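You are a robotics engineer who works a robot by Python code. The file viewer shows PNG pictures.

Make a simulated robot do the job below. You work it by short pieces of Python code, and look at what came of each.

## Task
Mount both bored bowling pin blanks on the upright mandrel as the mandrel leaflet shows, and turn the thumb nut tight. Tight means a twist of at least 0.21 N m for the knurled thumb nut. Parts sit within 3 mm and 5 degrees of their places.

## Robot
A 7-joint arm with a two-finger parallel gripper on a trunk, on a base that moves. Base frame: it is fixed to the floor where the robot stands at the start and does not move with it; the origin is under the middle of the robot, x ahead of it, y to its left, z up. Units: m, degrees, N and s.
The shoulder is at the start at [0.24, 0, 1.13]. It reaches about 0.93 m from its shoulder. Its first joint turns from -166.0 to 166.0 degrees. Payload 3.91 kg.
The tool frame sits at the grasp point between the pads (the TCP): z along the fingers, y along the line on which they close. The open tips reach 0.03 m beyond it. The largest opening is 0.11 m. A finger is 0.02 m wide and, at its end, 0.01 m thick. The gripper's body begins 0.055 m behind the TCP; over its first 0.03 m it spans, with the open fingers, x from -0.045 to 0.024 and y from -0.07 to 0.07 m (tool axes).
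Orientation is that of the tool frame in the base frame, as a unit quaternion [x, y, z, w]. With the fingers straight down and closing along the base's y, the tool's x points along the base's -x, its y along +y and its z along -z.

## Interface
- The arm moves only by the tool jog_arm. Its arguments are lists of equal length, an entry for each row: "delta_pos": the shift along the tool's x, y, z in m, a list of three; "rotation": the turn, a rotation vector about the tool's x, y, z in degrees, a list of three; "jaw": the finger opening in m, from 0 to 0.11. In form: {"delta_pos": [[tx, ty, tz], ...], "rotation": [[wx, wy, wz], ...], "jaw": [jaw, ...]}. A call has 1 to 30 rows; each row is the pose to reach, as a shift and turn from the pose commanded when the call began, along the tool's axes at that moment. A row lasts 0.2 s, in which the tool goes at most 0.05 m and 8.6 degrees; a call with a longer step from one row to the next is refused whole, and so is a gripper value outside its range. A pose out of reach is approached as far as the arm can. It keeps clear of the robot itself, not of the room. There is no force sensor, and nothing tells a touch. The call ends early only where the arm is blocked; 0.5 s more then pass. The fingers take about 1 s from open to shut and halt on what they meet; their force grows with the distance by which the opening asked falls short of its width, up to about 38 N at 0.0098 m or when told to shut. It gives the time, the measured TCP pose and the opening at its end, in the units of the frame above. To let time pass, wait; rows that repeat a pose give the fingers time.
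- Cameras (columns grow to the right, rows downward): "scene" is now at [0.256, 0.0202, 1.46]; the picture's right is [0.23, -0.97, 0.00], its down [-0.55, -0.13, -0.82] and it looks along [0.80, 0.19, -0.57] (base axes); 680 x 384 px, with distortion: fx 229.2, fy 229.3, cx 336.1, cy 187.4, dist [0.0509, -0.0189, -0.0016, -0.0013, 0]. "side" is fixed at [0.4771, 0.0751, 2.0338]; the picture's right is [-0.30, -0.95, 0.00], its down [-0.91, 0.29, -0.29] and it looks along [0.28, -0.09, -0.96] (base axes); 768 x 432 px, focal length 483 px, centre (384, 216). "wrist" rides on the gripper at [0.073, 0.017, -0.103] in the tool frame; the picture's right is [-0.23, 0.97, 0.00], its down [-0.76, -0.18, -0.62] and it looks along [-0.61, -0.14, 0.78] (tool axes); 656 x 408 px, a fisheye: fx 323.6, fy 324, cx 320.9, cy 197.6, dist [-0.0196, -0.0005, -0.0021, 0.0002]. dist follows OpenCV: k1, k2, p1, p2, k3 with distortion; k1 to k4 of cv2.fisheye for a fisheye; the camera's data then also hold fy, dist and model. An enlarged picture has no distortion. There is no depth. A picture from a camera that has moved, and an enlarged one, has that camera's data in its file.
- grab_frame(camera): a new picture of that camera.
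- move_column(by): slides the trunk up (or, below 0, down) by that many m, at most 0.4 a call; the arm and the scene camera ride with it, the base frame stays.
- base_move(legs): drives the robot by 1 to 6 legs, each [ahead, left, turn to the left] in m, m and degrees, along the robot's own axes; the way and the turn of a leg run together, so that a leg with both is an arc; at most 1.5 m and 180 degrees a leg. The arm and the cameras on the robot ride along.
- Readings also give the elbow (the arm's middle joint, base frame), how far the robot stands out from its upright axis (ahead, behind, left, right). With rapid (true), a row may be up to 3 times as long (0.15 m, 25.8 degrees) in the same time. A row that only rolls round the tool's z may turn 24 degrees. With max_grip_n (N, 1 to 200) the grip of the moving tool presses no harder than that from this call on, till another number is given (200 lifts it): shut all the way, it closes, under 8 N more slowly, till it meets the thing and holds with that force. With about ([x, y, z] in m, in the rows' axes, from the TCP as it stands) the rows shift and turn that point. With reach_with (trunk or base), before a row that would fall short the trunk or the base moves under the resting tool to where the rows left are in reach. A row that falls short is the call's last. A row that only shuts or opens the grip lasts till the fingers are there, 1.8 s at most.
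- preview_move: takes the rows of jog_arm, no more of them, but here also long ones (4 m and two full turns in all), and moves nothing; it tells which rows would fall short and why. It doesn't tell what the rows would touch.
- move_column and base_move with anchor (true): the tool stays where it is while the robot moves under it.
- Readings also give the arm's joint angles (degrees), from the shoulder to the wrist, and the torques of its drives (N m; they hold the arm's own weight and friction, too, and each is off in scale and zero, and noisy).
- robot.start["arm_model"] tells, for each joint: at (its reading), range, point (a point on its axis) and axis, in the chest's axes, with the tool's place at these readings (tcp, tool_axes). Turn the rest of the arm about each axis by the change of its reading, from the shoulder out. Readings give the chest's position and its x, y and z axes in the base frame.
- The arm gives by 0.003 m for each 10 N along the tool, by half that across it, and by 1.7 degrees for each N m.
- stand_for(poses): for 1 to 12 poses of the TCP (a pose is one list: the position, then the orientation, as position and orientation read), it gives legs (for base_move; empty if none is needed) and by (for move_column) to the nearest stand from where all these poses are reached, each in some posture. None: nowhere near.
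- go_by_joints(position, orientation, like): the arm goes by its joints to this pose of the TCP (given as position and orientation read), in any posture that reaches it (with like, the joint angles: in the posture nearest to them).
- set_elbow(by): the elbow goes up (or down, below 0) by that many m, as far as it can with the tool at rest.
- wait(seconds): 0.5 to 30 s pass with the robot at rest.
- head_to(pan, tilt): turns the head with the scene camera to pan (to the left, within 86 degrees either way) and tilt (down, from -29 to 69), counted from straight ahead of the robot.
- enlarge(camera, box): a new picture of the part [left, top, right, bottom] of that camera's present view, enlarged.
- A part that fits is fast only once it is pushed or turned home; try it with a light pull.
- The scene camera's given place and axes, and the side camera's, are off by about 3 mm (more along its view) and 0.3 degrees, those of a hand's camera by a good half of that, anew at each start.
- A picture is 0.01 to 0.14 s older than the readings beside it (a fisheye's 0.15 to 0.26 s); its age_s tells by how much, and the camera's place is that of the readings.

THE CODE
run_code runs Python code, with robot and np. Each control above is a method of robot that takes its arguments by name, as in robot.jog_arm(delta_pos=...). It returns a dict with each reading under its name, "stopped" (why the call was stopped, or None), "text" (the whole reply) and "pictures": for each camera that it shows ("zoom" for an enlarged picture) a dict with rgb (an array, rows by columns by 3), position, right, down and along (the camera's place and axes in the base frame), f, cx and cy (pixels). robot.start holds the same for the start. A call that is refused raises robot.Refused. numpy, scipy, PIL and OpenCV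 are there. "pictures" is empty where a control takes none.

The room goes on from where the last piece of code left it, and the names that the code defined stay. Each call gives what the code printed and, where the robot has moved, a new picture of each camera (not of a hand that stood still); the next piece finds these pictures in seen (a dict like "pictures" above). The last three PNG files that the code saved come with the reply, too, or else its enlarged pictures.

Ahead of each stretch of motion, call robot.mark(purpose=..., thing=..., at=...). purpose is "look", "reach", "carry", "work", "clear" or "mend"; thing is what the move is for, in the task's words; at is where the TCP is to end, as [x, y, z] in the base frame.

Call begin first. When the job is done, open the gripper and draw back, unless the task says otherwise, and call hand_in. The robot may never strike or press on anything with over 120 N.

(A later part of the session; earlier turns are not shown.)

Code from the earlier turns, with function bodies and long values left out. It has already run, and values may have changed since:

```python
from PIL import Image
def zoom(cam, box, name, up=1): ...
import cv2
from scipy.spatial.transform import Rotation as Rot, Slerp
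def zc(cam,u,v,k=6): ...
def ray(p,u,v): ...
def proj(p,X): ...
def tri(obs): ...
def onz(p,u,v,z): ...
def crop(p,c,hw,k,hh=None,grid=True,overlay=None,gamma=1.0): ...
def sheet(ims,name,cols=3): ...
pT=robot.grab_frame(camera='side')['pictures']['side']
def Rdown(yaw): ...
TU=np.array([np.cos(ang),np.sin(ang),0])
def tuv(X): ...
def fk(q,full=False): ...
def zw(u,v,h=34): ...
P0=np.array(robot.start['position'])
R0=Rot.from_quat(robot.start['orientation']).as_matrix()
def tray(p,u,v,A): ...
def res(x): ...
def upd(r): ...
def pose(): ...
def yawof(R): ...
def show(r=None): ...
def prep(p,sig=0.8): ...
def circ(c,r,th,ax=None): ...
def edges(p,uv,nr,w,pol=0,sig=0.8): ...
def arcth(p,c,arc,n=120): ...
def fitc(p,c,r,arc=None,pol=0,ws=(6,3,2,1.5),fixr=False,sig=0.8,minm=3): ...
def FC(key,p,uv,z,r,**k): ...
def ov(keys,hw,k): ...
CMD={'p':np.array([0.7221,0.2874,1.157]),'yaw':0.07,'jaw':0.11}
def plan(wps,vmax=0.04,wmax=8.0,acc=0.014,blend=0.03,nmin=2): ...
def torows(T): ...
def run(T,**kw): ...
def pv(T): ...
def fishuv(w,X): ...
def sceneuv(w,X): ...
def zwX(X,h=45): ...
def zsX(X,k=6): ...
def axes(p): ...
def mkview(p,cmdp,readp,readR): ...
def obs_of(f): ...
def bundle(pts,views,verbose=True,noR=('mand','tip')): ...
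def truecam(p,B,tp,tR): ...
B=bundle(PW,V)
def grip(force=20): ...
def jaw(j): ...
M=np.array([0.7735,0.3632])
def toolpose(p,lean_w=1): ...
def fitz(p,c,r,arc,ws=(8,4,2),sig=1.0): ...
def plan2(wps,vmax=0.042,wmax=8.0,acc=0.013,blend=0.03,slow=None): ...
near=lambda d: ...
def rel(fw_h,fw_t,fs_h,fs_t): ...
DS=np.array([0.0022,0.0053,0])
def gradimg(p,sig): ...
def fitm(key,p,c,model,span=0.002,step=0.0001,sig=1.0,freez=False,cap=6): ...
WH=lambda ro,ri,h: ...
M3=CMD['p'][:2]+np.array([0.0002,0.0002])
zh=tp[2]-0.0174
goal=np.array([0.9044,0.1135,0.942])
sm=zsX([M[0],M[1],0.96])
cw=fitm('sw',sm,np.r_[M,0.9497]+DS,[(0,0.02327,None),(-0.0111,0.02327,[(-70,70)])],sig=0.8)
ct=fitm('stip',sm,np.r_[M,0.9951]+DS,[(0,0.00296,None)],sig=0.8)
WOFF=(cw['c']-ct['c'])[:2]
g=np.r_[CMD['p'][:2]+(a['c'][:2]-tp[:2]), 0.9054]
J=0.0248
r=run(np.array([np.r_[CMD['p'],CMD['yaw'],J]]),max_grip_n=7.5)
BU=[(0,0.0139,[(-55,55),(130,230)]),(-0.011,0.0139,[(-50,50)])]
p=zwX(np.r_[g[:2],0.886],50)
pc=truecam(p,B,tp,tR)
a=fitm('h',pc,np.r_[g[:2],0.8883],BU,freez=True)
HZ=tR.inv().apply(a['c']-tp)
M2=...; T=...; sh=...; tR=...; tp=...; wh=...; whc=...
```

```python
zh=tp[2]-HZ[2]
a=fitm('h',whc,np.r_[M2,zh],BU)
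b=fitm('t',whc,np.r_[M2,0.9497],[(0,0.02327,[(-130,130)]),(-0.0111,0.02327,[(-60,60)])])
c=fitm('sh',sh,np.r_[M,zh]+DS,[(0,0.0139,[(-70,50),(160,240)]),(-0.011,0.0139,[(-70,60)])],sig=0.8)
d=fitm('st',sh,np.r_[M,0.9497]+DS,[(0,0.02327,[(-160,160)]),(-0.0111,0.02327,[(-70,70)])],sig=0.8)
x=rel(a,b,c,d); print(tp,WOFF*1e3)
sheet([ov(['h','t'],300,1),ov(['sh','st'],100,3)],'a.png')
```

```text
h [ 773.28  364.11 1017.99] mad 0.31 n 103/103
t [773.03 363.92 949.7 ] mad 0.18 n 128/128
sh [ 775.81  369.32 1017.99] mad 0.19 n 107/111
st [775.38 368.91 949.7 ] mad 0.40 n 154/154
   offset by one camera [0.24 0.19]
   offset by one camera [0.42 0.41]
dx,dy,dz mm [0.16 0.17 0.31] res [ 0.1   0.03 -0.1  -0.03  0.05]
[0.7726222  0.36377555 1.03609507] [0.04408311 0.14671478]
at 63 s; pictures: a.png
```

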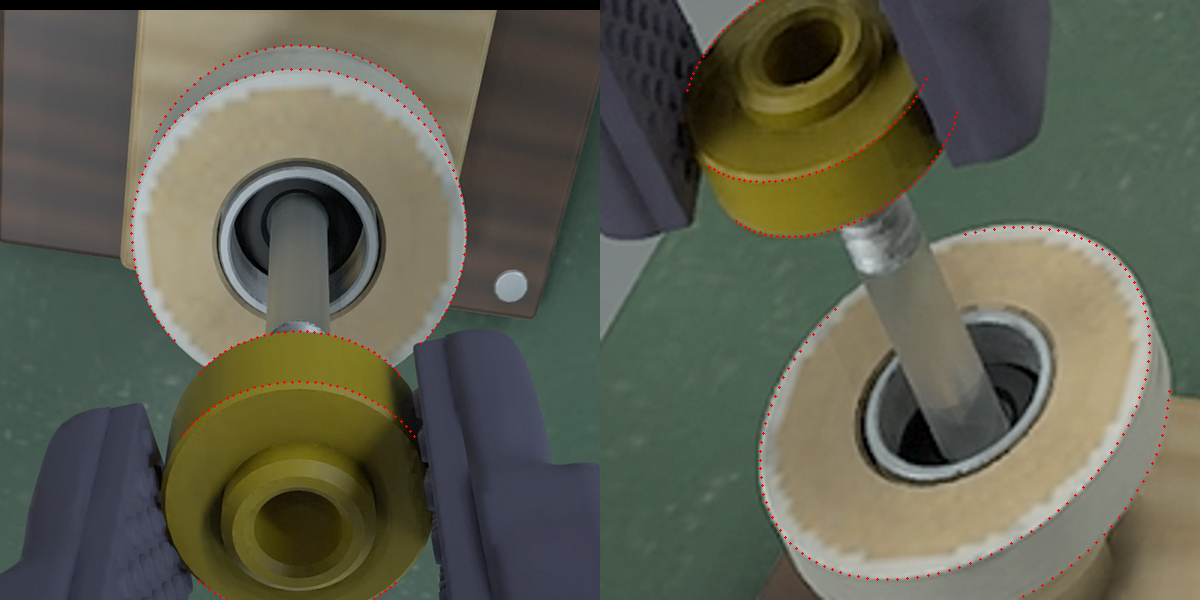

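```python
M3=CMD['p'][:2]+np.array([-0.0002,-0.0001])
run(np.array([np.r_[M3,z,28,J] for z in (1.033,1.029,1.025,1.019,1.010,0.999,0.990,0.9855,0.9825,0.9805,0.9793)])); upd(robot.wait(seconds=0.5))
wh=zwX(CMD['p']+[0,0,-0.025],70); tp,tR=toolpose(wh); whc=truecam(wh,B,tp,tR); sh=zsX([M[0],M[1],0.97])
zh=tp[2]-HZ[2]
a=fitm('h',whc,np.r_[M2,zh],[(0,0.0139,[(-55,55),(130,150),(210,230)]),(-0.011,0.0139,[(-50,50)])])
b=fitm('t',whc,np.r_[M2,0.9497],[(0,0.02327,[(-55,45),(140,165),(195,220)]),(-0.0111,0.02327,[(-45,45)])])
c=fitm('sh',sh,np.r_[M,zh]+DS,[(0,0.0139,[(-70,50)]),(-0.011,0.0139,[(-70,60)])],sig=0.8)
d=fitm('st',sh,np.r_[M,0.9497]+DS,[(0,0.02327,[(-70,70)]),(-0.0111,0.02327,[(-70,70)])],sig=0.8)
x=rel(a,b,c,d); print(tp, 'height of top edge over white top edge',zh+x[2]-0.9497)
sheet([ov(['h','t'],300,1),ov(['sh','st'],100,3)],'a.png')
```

```text
t 65.1 pos [0.772, 0.3639, 0.981] yaw 28.24 lean [0.22 0.06] gap 0.0272 stop None
  q [-114.5, 95.0, 83.9, 124.0, 82.5, 92.1, 141.9] tau [0.57, 12.88, -8.06, -0.7, 0.08, -0.02, -0.11] elbow [0.4109, 0.3924, 1.1672] base [0.2877, 0.0494, 0.2] chest [0.4283, 0.051, 1.1306]
  err mm [-1.   0.3  1.7] rows 11
h [773.27 364.7  961.08] mad 0.19 n 84/84
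t [772.95 364.37 949.7 ] mad 0.26 n 83/83
sh [775.5  369.58 961.08] mad 0.18 n 80/84
st [775.32 368.78 949.7 ] mad 0.21 n 94/94
   offset by one camera [0.32 0.33]
   offset by one camera [0.18 0.8 ]
dx,dy,dz mm [-0.23  0.23  0.89] res [-0.01  0.04  0.01 -0.04  0.13]
[0.77258899 0.36431816 0.97918499] height of top edge over white top edge 0.012263376504789036
at 66 s; pictures: scene, wrist, side, a.png
```

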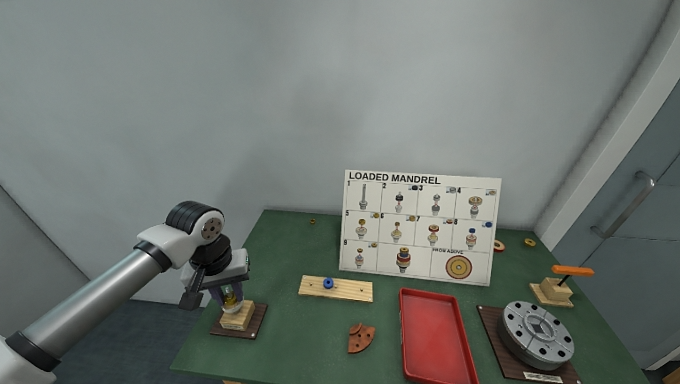

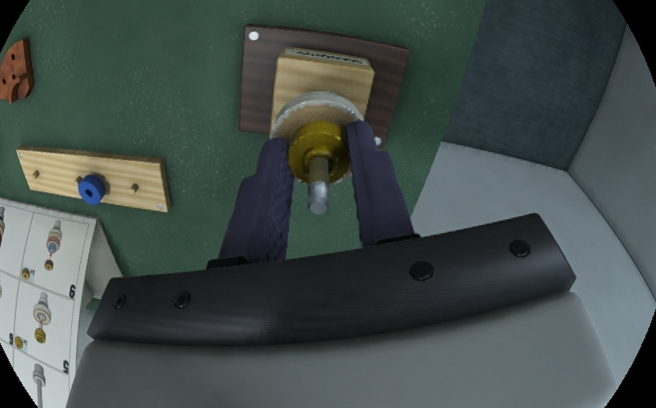

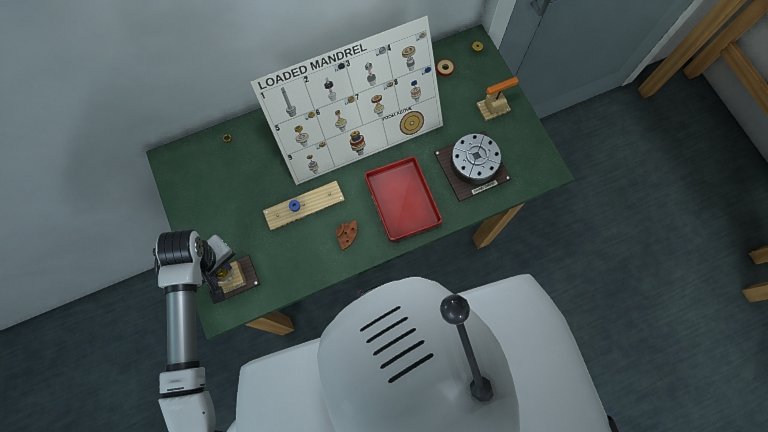

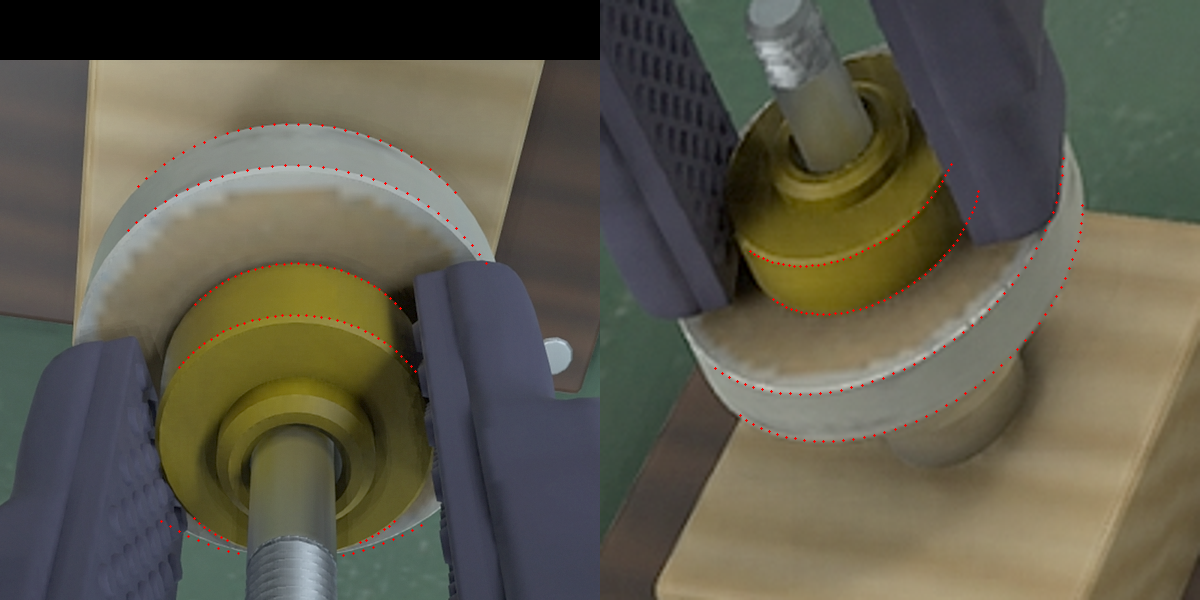

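```python
robot.mark(purpose='clear',thing='yellow bushing',at=[0.773,0.3636,1.05])
jaw(0.040)
BR=np.array([1.1427,0.2975]); goal=np.r_[BR-0.012*TU[:2],0.928]
T=plan2([(np.r_[M3,1.062],28,0.04),(np.r_[goal[:2]+[-0.07,0.012],1.02],21,0.034),(goal,20,0.034)],blend=[0.025,0.08],vmax=0.046)
T[:,4]=np.where(np.arange(len(T))<4,0.040,0.034)
pv(T)
robot.mark(purpose='reach',thing='brass tube',at=[1.1427,0.2975,0.891])
run(T); upd(robot.wait(seconds=0.5))
p=zwX(np.r_[BR,0.872],40); tp,tR=toolpose(p); pc=truecam(p,B,tp,tR); print(tp)
f=FC('br',pc,proj(pc,np.r_[BR,0.874])[0],0.8738,0.0096,pol=-1,ws=(25,12,6,3,2))
fi=FC('bri',pc,proj(pc,f['c'])[0],0.8738,0.008,pol=1,ws=(6,3,2))
ov(['br','bri'],220,2).save('a.png')
zoom('side',[130,70,290,160],'b.png',1.5)
sm=zsX([M[0],M[1],0.97]); crop(sm,(340,200),100,4,gamma=0.6).save('c.png')
```

```text
t 66.3 pos [0.7718, 0.3657, 0.9798] yaw 28.24 lean [0.22 0.06] gap 0.0403 stop None
  q [-114.5, 94.9, 83.9, 124.1, 82.6, 92.0, 141.9] tau [0.5, 13.36, -8.18, -0.74, 0.01, 0.05, -0.07] elbow [0.4109, 0.3924, 1.1672] base [0.2877, 0.0494, 0.2] chest [0.4283, 0.051, 1.1306]
  err mm [-1.2  2.1  0.5] rows 1
every row is in reach
t 70.3 pos [1.1296, 0.2957, 0.9294] yaw 20.04 lean [ 0.02 -0.11] gap 0.034 stop None
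  q [-53.9, 92.2, 93.3, 63.5, 86.3, 88.0, 150.6] tau [0.52, 21.91, -7.73, -0.45, 0.09, -0.1, -0.11] elbow [0.7679, 0.3214, 1.1439] base [0.2877, 0.0494, 0.2] chest [0.4283, 0.051, 1.1306]
  err mm [-1.2 -0.5  1.4] rows 14
[1.13030311 0.29613849 0.92873514]
br [1.1426 0.2979 0.8738] D 19.29 mad 0.22 120
bri [1.1426 0.2979 0.8738] D 16.08 mad 0.19 120
at 71 s; pictures: scene, wrist, side, a.png, b.png, c.png
```

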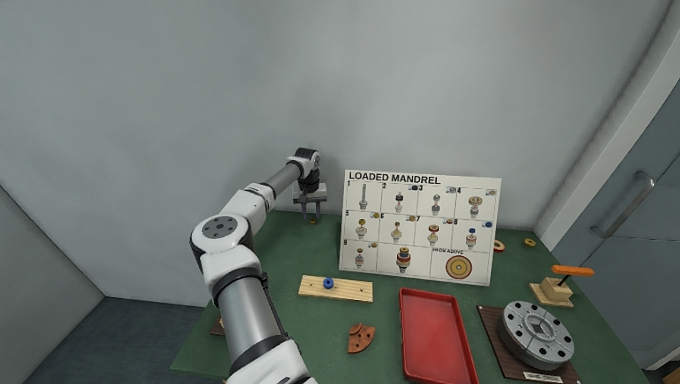

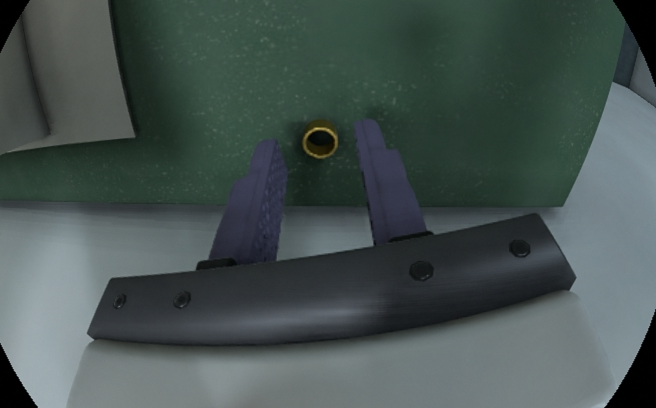

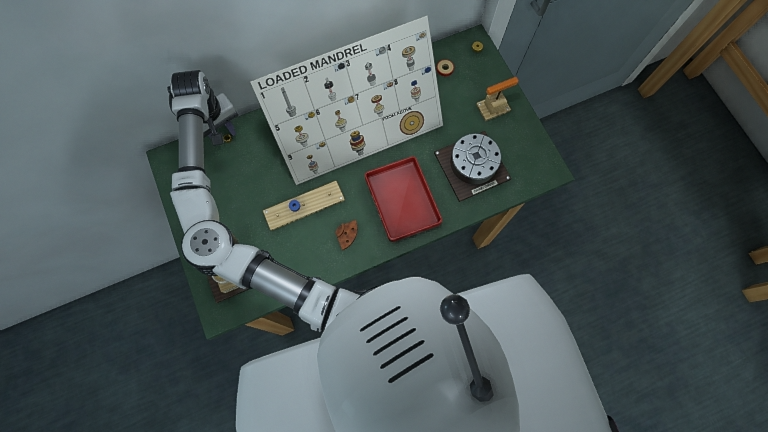

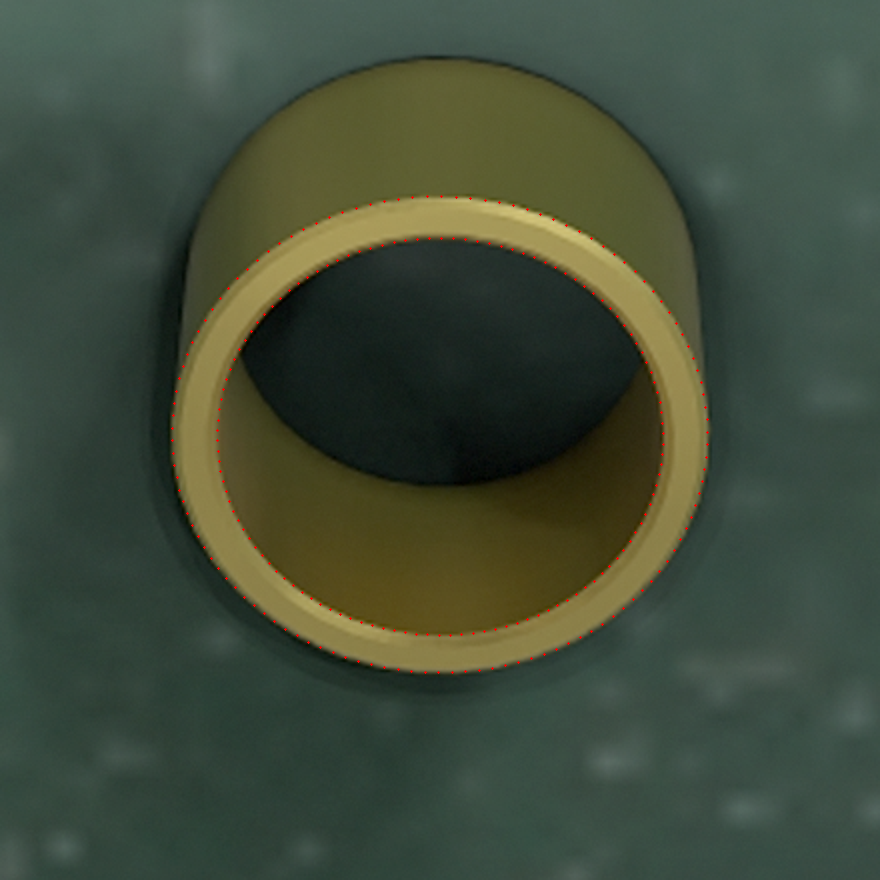

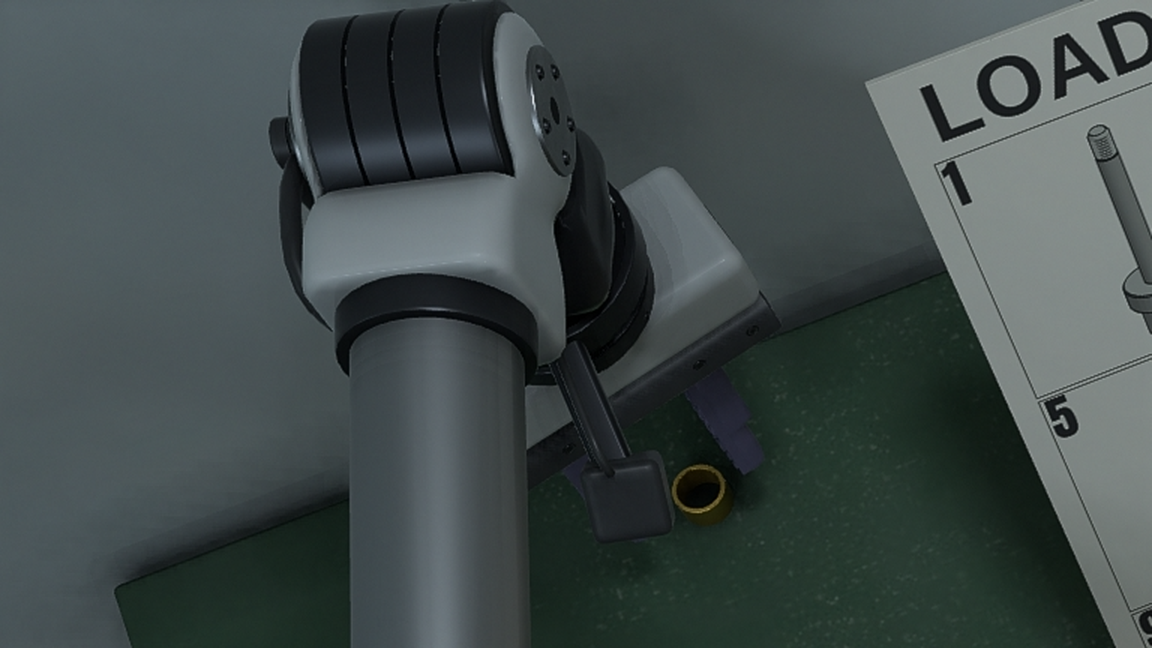

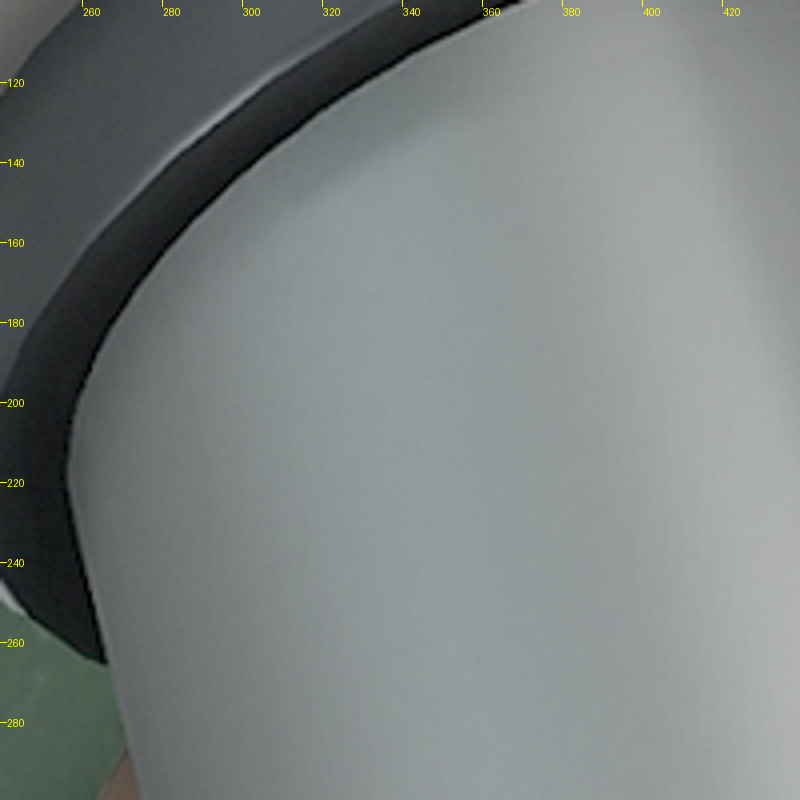

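```python
def fishray(w,u,v,tp,tR):
    n=cv2.fisheye.undistortPoints(np.array([[[u,v]]],float),np.array([[w['f'],0,w['cx']],[0,w['fy'],w['cy']],[0,0,1.]]),np.array(w['dist']))[0,0]
    return tp+tR.apply(B['C']), tR.apply(B['A']@np.r_[n,1])
def fishz(w,u,v,z):
    o,d=fishray(w,u,v,tp,tR); return o+d*(z-o[2])/d[2]
w=seen['wrist']
ue=[tuv(fishz(w,u,v,0.8625))[0]-tuv(f['c'])[0] for u,v in [(320,206),(150,203),(500,207)]]; print('edge behind tube',np.round(ue,4))
zb=fitz(pc,f['c']-[0,0,0.011],f['r'],[(-50,50)]); print('bottom',zb)
g=np.r_[CMD['p'][:2]+(f['c'][:2]-tp[:2]), 0.8912-(tp[2]-CMD['p'][2])*0.6]; print(g)
if min(ue)>0.054:
    T=plan([(g+[0,0,0.02],None,None),(g,20,0.030)],acc=0.008,blend=0.012); T[:,4]=0.030
    run(T); upd(robot.wait(seconds=0.5))
    p=zwX(np.r_[g[:2],0.872],45); tp,tR=toolpose(p); pc=truecam(p,B,tp,tR)
    TB=[(0,0.00963,None),(0,0.00803,None)]
    a=fitm('h',pc,np.r_[g[:2],0.8738],TB,span=0.003,freez=True); HZ=tR.inv().apply(a['c']-tp); print('in tool',HZ*1e3)
    ov(['h'],320,1).save('a.png')
```

```text
edge behind tube [0.0542 0.0544 0.0537]
bottom 0.8627152595445846
[1.1430477  0.29801453 0.89075891]
at 71 s; pictures: none, as the robot has not moved
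```

```python
g[0]-=0.0005
T=plan([(g+[0,0,0.02],None,None),(g,19,0.030)],acc=0.008,blend=0.012); T[:,4]=0.030
run(T); upd(robot.wait(seconds=0.5))
p=zwX(np.r_[g[:2],0.872],45); tp,tR=toolpose(p); pc=truecam(p,B,tp,tR)
TB=[(0,0.00963,None),(0,0.00803,None)]
a=fitm('h',pc,np.r_[g[:2],0.8738],TB,span=0.003,freez=True); HZ=tR.inv().apply(a['c']-tp); print('in tool',HZ*1e3)
if abs(HZ[0])<0.002 and abs(HZ[1])<0.002:
    J=0.0172
    r=run(np.array([np.r_[CMD['p'],CMD['yaw'],J]]),max_grip_n=4.5)
    p=zwX(np.r_[g[:2],0.872],45); tp,tR=toolpose(p); pc=truecam(p,B,tp,tR)
    a=fitm('h',pc,np.r_[g[:2],0.8738],TB,span=0.003,freez=True); HZ=tR.inv().apply(a['c']-tp); print('in tool',HZ*1e3)
ov(['h'],320,1).save('a.png')
```

```text
t 72.8 pos [1.1408, 0.2991, 0.8903] yaw 19.00 lean [-0.21 -0.15] gap 0.0309 stop None
  q [-51.0, 89.2, 95.0, 58.2, 87.7, 85.5, 153.9] tau [0.21, 22.62, -7.28, -0.12, 0.08, -0.04, -0.1] elbow [0.7813, 0.3083, 1.1223] base [0.2877, 0.0494, 0.2] chest [0.4283, 0.051, 1.1306]
  err mm [-1.7  1.1 -0.5] rows 5
h [1142.46  298.91  873.55] mad 0.24 n 240/240
in tool [-0.40900564  0.1583447  17.36151531]
t 75.5 pos [1.1423, 0.2976, 0.8907] yaw 19.11 lean [-0.17 -0.38] gap 0.019 stop None
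  q [-51.0, 89.2, 95.0, 58.1, 87.7, 85.5, 153.9] tau [0.38, 22.13, -7.29, -0.22, 0.0, 0.04, -0.1] elbow [0.7822, 0.3135, 1.1273] base [0.2877, 0.0494, 0.2] chest [0.4283, 0.051, 1.1306]
  err mm [-0.2 -0.4 -0.1] rows 1
h [1142.46  298.21  873.67] mad 0.24 n 232/240
in tool [7.75726488e-02 9.60373098e-03 1.72913986e+01]
at 76 s; pictures: scene, wrist, side, a.png
```

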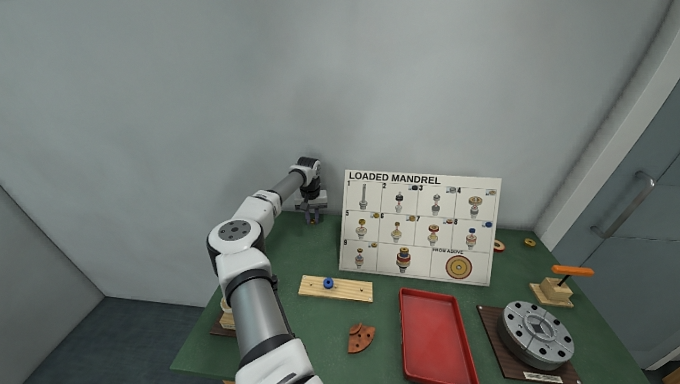

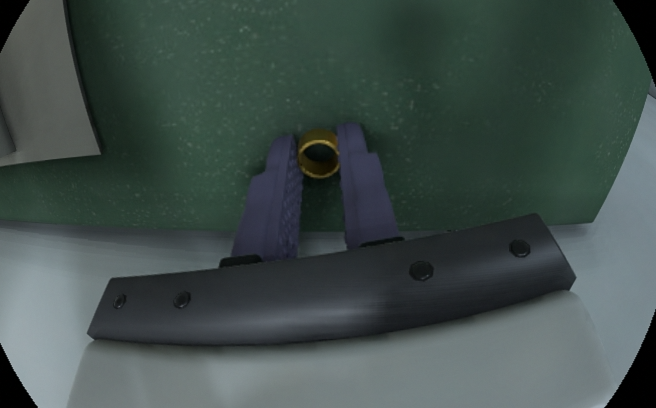

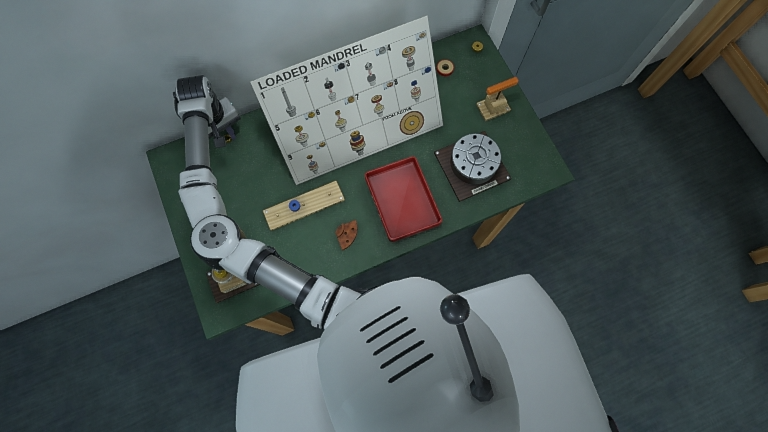

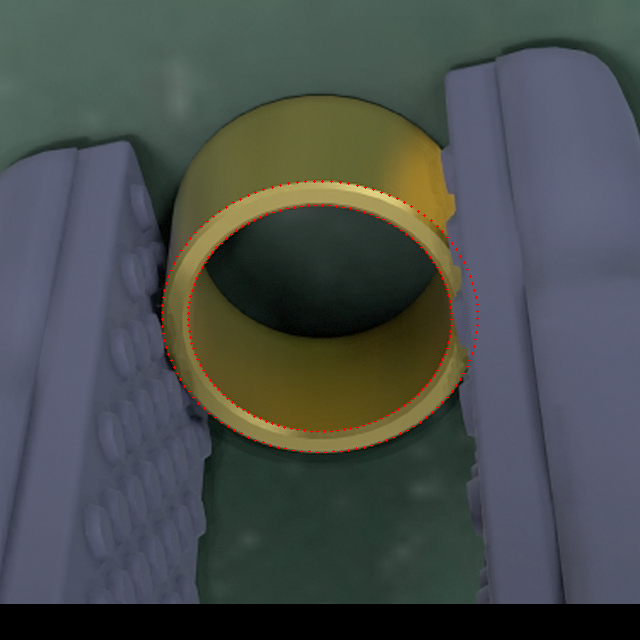

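```python
M2=np.array([0.7734,0.3636])
robot.mark(purpose='carry',thing='brass tube',at=[0.7734,0.3636,0.9908])
T=plan2([(np.r_[g[:2]+[-0.014,0.0],0.99],20,J),(np.r_[M2+[0.17,-0.025],1.052],None,J),(np.r_[M2,1.06],28,J),(np.r_[M2,0.998],28,J)],blend=[0.05,0.08,0.012],vmax=0.046,slow=lambda d: 0.012 if (np.hypot(*(d[:2]-M))<0.012 and d[2]>1.02) else 0.046)
run(T); upd(robot.wait(seconds=0.5))
wh=zwX(CMD['p']+[0,0,-0.025],55); tp,tR=toolpose(wh); whc=truecam(wh,B,tp,tR); sh=zsX([M[0],M[1],0.975])
zh=tp[2]-HZ[2]
a=fitm('h',whc,np.r_[M2,zh],[(0,0.00963,[(-65,55),(115,140),(-140,-115)]),(0,0.00803,[(-60,60)]),(-0.011,0.00963,[(-55,50)])])
b=fitm('t',whc,np.r_[M2,0.9617],[(0,0.0139,[(-65,45)]),(-0.011,0.0139,[(-70,60)])])
c=fitm('sh',sh,np.r_[M,zh]+DS,[(0,0.00963,[(-80,50)]),(-0.011,0.00963,[(-70,45)])],sig=0.8)
d=fitm('st',sh,np.r_[M,0.9617]+DS,[(0,0.0139,[(-75,40)]),(-0.011,0.0139,[(-80,80)])],sig=0.8)
x=rel(a,b,c,d); print(tp)
sheet([ov(['h','t'],300,1),ov(['sh','st'],60,5)],'a.png')
```

```text
t 79.4 pos [0.7737, 0.3638, 0.9978] yaw 27.77 lean [-0.14  0.08] gap 0.0191 stop None
  q [-114.1, 95.8, 81.4, 123.5, 80.4, 94.1, 142.1] tau [0.72, 13.58, -8.56, -0.66, 0.09, -0.03, -0.13] elbow [0.4125, 0.3927, 1.1726] base [0.2877, 0.0494, 0.2] chest [0.4283, 0.051, 1.1306]
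  err mm [ 0.3  0.2 -0.2] rows 18
h [773.58 363.28 981.16] mad 0.28 n 131/132
t [773.2  364.55 961.7 ] mad 0.27 n 81/81
sh [775.68 368.21 981.16] mad 0.26 n 79/82
st [775.25 368.91 961.7 ] mad 0.16 n 92/92
   offset by one camera [ 0.37 -1.26]
   offset by one camera [ 0.42 -0.7 ]
dx,dy,dz mm [-0.11 -1.34  0.94] res [ 0.08  0.06 -0.08 -0.06  0.14]
[0.77364185 0.36326594 0.99844933]
at 80 s; pictures: scene, wrist, side, a.png
```

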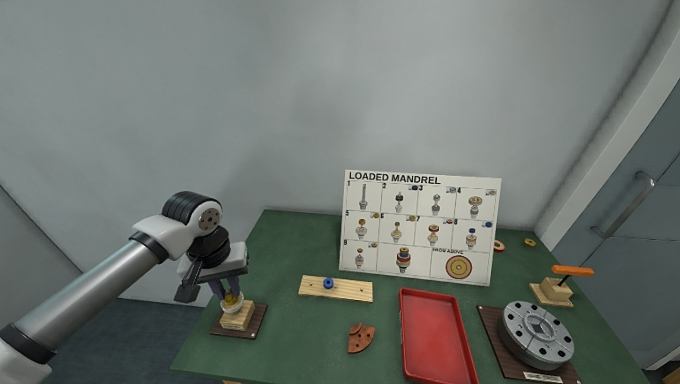

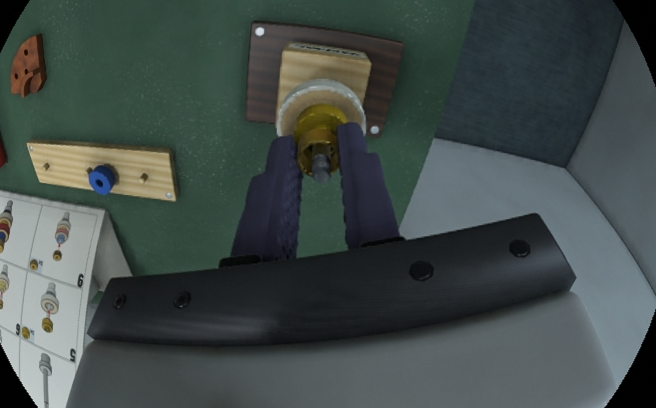

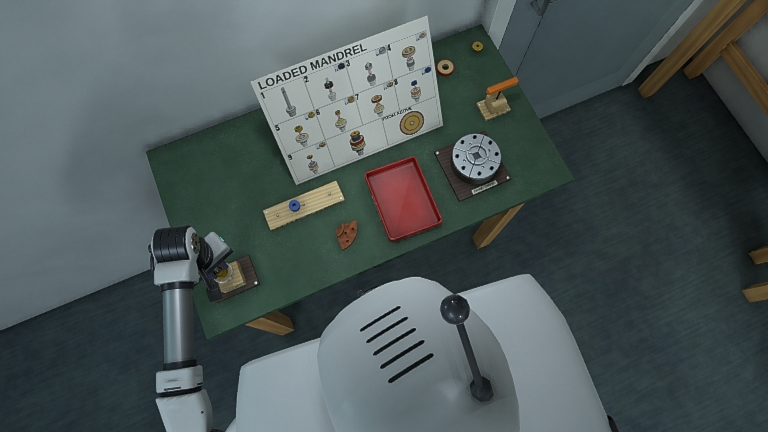

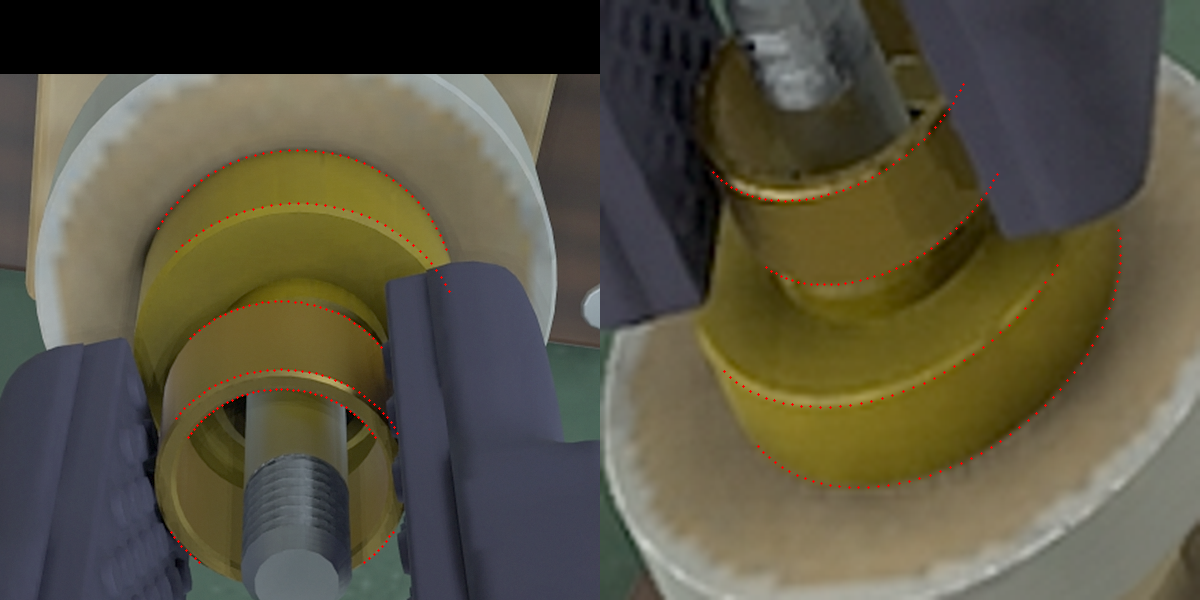

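```python
M3=CMD['p'][:2]+np.array([-0.0001,0.0011])
run(np.array([np.r_[M3,z,28,J] for z in (0.9968,0.9948,0.9928,0.991,0.990)])); upd(robot.wait(seconds=0.5))
wh=zwX(CMD['p']+[0,0,-0.025],55); tp,tR=toolpose(wh); whc=truecam(wh,B,tp,tR); sh=zsX([M[0],M[1],0.975])
zh=tp[2]-HZ[2]
a=fitm('h',whc,np.r_[M2,zh],[(0,0.00963,[(-65,55),(115,140),(-140,-115)]),(0,0.00803,[(-60,60)]),(-0.011,0.00963,[(-55,50)])])
b=fitm('t',whc,np.r_[M2,0.9617],[(0,0.0139,[(-55,40)]),(-0.011,0.0139,[(-60,50)])])
c=fitm('sh',sh,np.r_[M,zh]+DS,[(0,0.00963,[(-80,50)]),(-0.011,0.00963,[(-70,45)])],sig=0.8)
d=fitm('st',sh,np.r_[M,0.9617]+DS,[(0,0.0139,[(-75,40)]),(-0.011,0.0139,[(-80,60)])],sig=0.8)
x=rel(a,b,c,d); print(tp,'top edge over yellow edge',zh+x[2]-0.9617)
sheet([ov(['h','t'],300,1),ov(['sh','st'],60,5)],'a.png')
```

```text
t 81.1 pos [0.7735, 0.3648, 0.99] yaw 27.77 lean [0. 0.] gap 0.0191 stop None
  q [-114.1, 95.2, 82.4, 123.4, 81.5, 93.5, 142.3] tau [0.27, 13.49, -8.42, -0.8, -0.02, 0.07, -0.11] elbow [0.4137, 0.3939, 1.1659] base [0.2877, 0.0493, 0.2] chest [0.4282, 0.051, 1.1306]
  err mm [0.2 0.1 0. ] rows 5
h [773.61 364.53 972.75] mad 0.29 n 132/132
t [772.91 364.13 961.7 ] mad 0.26 n 67/69
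sh [776.12 369.78 972.75] mad 0.22 n 79/82
st [775.51 368.86 961.7 ] mad 0.20 n 86/86
   offset by one camera [0.7 0.4]
   offset by one camera [0.61 0.92]
dx,dy,dz mm [0.17 0.31 0.91] res [ 0.01  0.05 -0.01 -0.05  0.14]
[0.77364801 0.36450636 0.99003896] top edge over yellow edge 0.011960422798657055
at 82 s; pictures: scene, wrist, side, a.png
```

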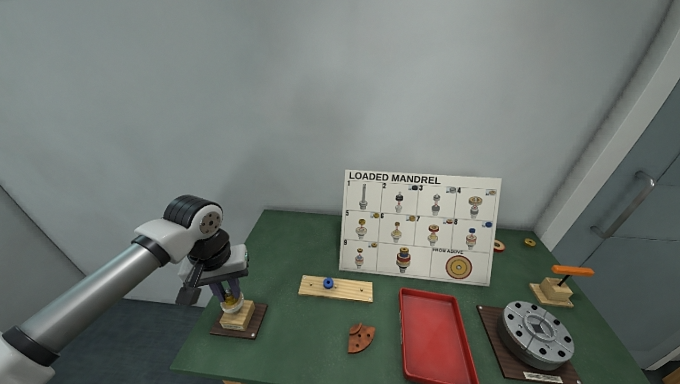

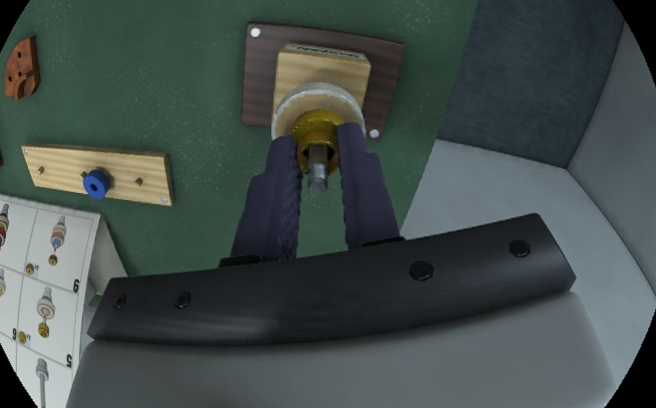

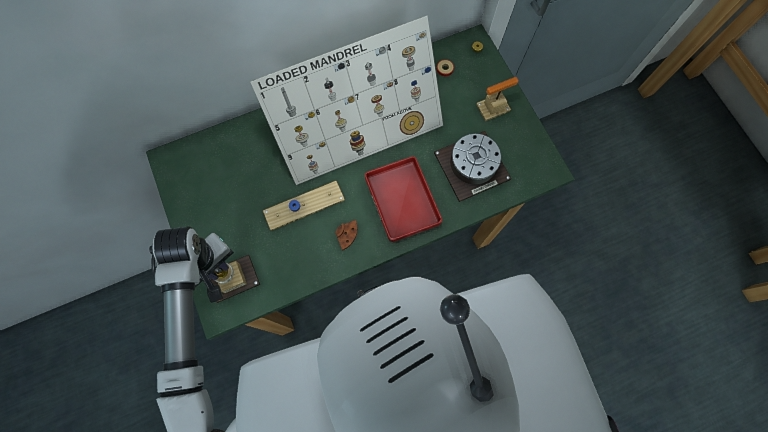

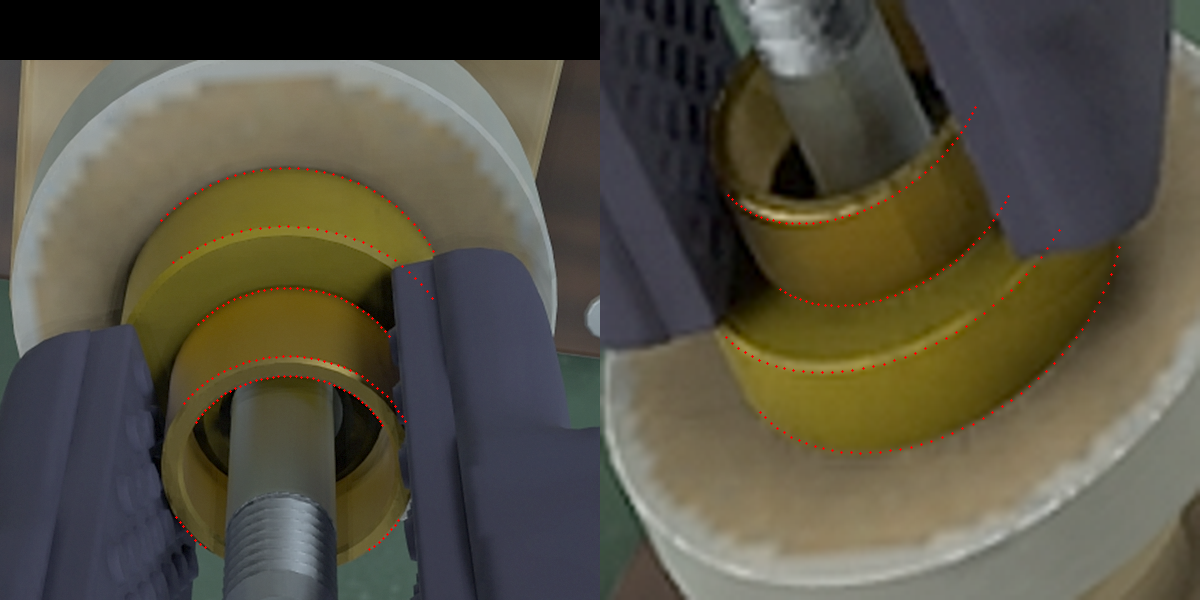

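```python
for q in [(645,95),(690,76),(750,257),(744,293),(768,432),(600,432),(768,330)]:
    print(q,onz(pT,*q,0).round(2),onz(pT,*q,0.8).round(2))
w0=robot.start['pictures']['wrist'] if robot.start.get('pictures') else None
print(w0 is None)
tp,tR=P0,Rot.from_matrix(R0)
for q in [(22,104),(24,130),(52,345),(97,233),(80,240),(0,170),(0,305),(0,60),(40,20)]:
    print(q,fishz(w0,*q,0.0).round(2))
Image.fromarray((255*(w0['rgb'][:,:220]/255.)**0.7).astype(np.uint8)).resize((660,1224),Image.LANCZOS).save('a.png')
zoom('side',[540,0,768,432],'b.png',2)
```

```text
(645, 95) [ 1.27 -1.48  0.  ] [ 0.96 -0.87  0.8 ]
(690, 76) [ 1.3  -1.73  0.  ] [ 0.97 -1.02  0.8 ]
(750, 257) [ 0.42 -1.55  0.  ] [ 0.44 -0.91  0.8 ]
(744, 293) [ 0.29 -1.45  0.  ] [ 0.36 -0.85  0.8 ]
(768, 432) [-0.21 -1.27  0.  ] [ 0.06 -0.74  0.8 ]
(600, 432) [-0.02 -0.65  0.  ] [ 0.18 -0.36  0.8 ]
(768, 330) [ 0.13 -1.47  0.  ] [ 0.26 -0.86  0.8 ]
False
(22, 104) [ 0.28 -1.48  0.  ]
(24, 130) [ 0.42 -1.59  0.  ]
(52, 345) [ 3.4 -5.1  0. ]
(97, 233) [ 1.29 -1.51  0.  ]
(80, 240) [ 1.32 -1.76  0.  ]
(0, 170) [ 0.56 -2.19  0.  ]
(0, 305) [ 2.32 -5.54  0.  ]
(0, 60) [-0.05 -1.52  0.  ]
(40, 20) [-0.05 -1.05  0.  ]
at 82 s; pictures: a.png, b.png
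```

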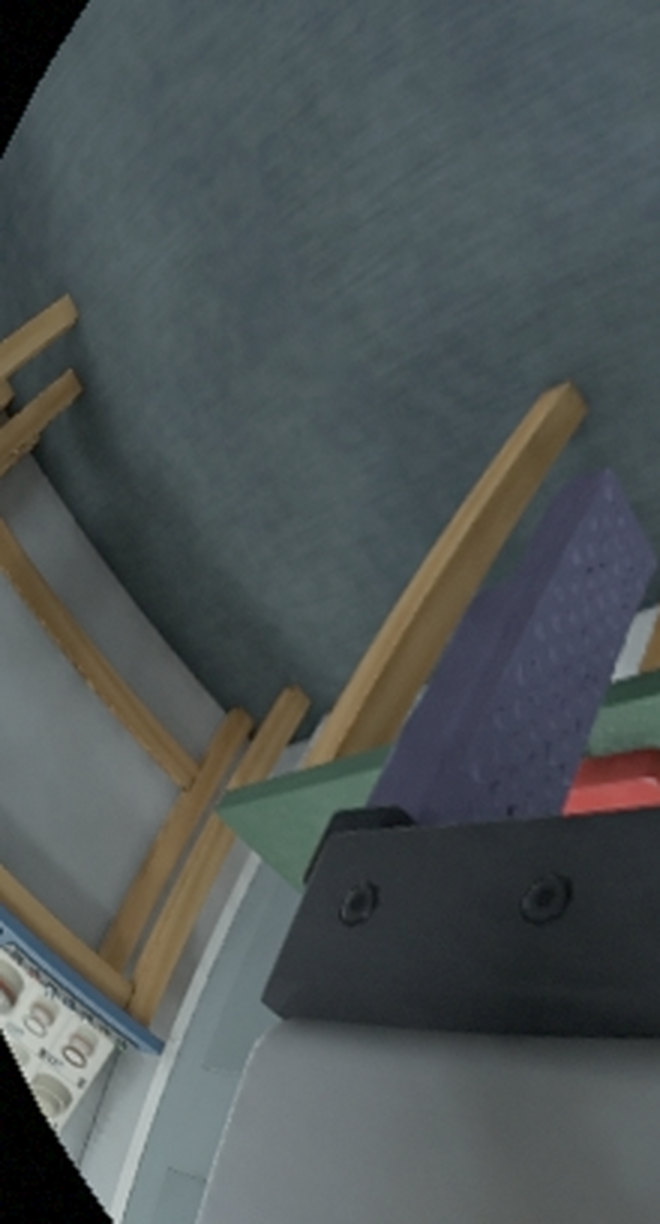

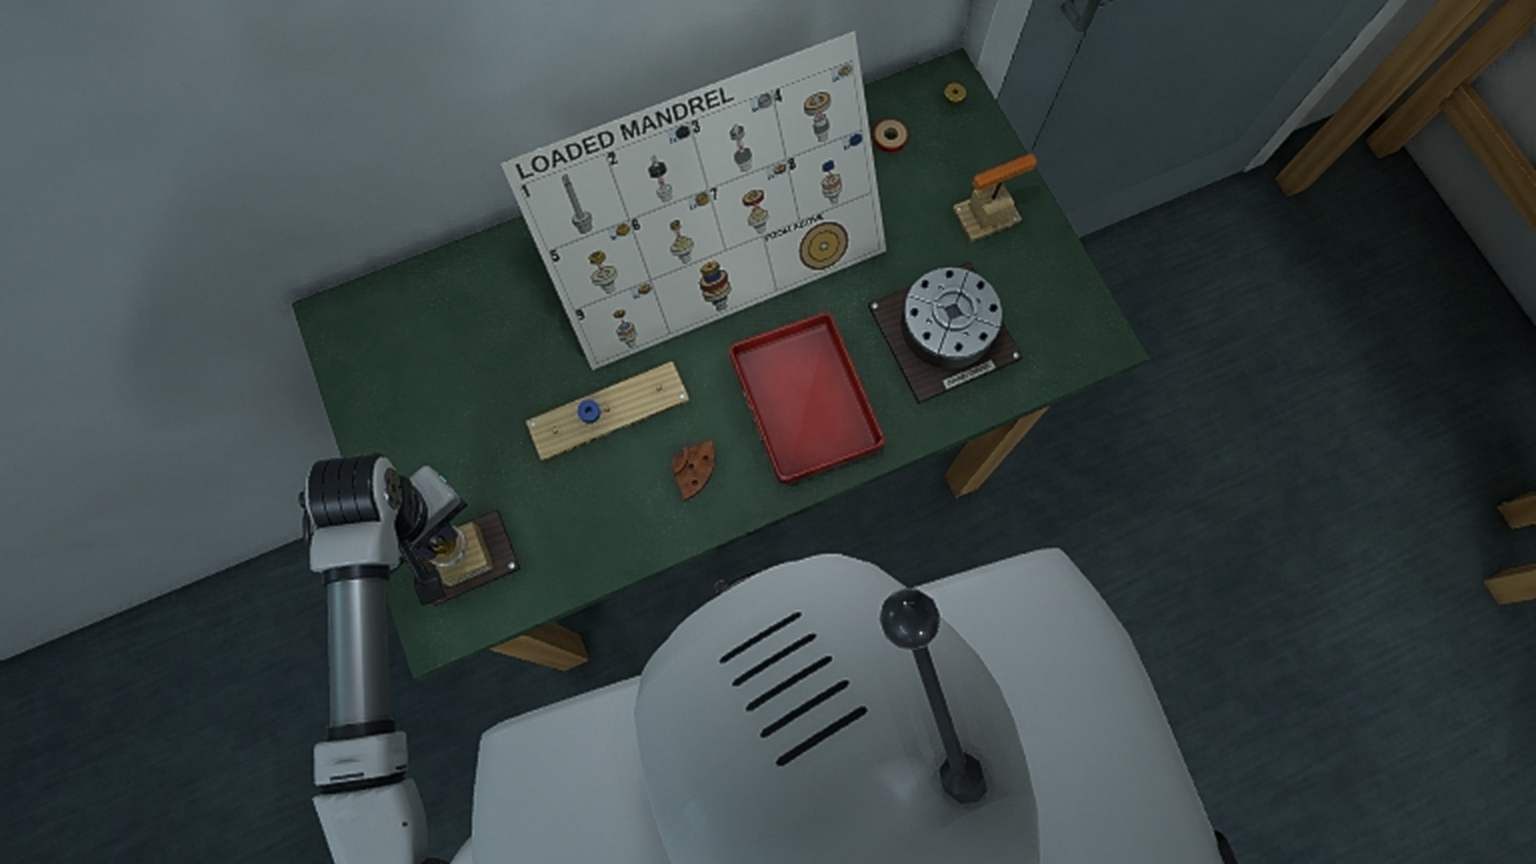

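```python
robot.mark(purpose='clear',thing='brass tube',at=[0.7733,0.3647,1.06])
jaw(0.032)
T=plan2([(np.r_[M3,1.06],28,0.032)]); T[2:,4]=0.064; run(T)
def chest_from(r):
    return np.array(r['robot x, y, heading'])
def base(leg):
    s0=robot.grab_frame(camera='scene')['pictures']['scene']
    r=upd(robot.base_move(legs=[leg])); show()
    s1=robot.grab_frame(camera='scene')['pictures']['scene']
    dy=np.degrees(np.arctan2(s1['right'][1],s1['right'][0])-np.arctan2(s0['right'][1],s0['right'][0]))
    p=Rot.from_euler('z',dy,degrees=True).apply(CMD['p']-s0['position'])+s1['position']; p[2]=CMD['p'][2]
    CMD['p']=p; CMD['yaw']+=dy
    print('turn',dy,'cmd',CMD,'err',((np.array(r['position'])-p)*1e3).round(1),s0['position'],s1['position'])
robot.mark(purpose='reach',thing='red bowling pin blank',at=[1.173,-0.324,0.891])
base([0.032,-0.57,0.0])
sm=zsX([M[0],M[1],0.97]); crop(sm,(340,192),100,4,gamma=0.6).save('a.png')
pm=zc('side',222,273); crop(pm,(384,216),100,4,gamma=0.7).save('b.png')
```

```text
t 82.4 pos [0.7735, 0.3647, 0.99] yaw 27.77 lean [-0.03  0.11] gap 0.032 stop None
  q [-114.1, 95.2, 82.4, 123.4, 81.5, 93.5, 142.3] tau [0.45, 13.3, -8.18, -0.91, 0.02, 0.04, -0.08] elbow [0.4137, 0.3939, 1.1659] base [0.2877, 0.0494, 0.2] chest [0.4283, 0.051, 1.1306]
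  err mm [0.2 0.  0. ] rows 1
t 83.9 pos [0.7731, 0.3643, 1.0589] yaw 27.77 lean [0. 0.] gap 0.064 stop None
  q [-113.7, 99.8, 74.2, 120.3, 73.4, 98.4, 143.1] tau [0.84, 14.01, -8.14, -2.05, -0.04, 0.09, -0.13] elbow [0.4167, 0.3896, 1.2013] base [0.2877, 0.0494, 0.2] chest [0.4283, 0.051, 1.1306]
  err mm [-0.2 -0.4 -1.1] rows 5
t 88.6 pos [0.8046, -0.1969, 1.061] yaw 28.13 lean [-0.03  0.11] gap 0.064 stop None
  q [-113.7, 99.9, 74.2, 120.2, 73.4, 98.5, 143.1] tau [0.38, 13.37, -8.0, -1.82, 0.1, 0.03, -0.08] elbow [0.4507, -0.1753, 1.2042] base [0.3232, -0.5139, 0.5] chest [0.4635, -0.5135, 1.131]
turn 0.31823655268944223 cmd {'p': array([ 0.80466686, -0.19783427,  1.06      ]), 'yaw': np.float64(28.31823655268944), 'jaw': 0.064} err [-0.1  0.9  1. ] [0.5446 0.0713 1.4611] [ 0.5776 -0.4925  1.4612]
at 89 s; pictures: scene, wrist, side, a.png, b.png
```

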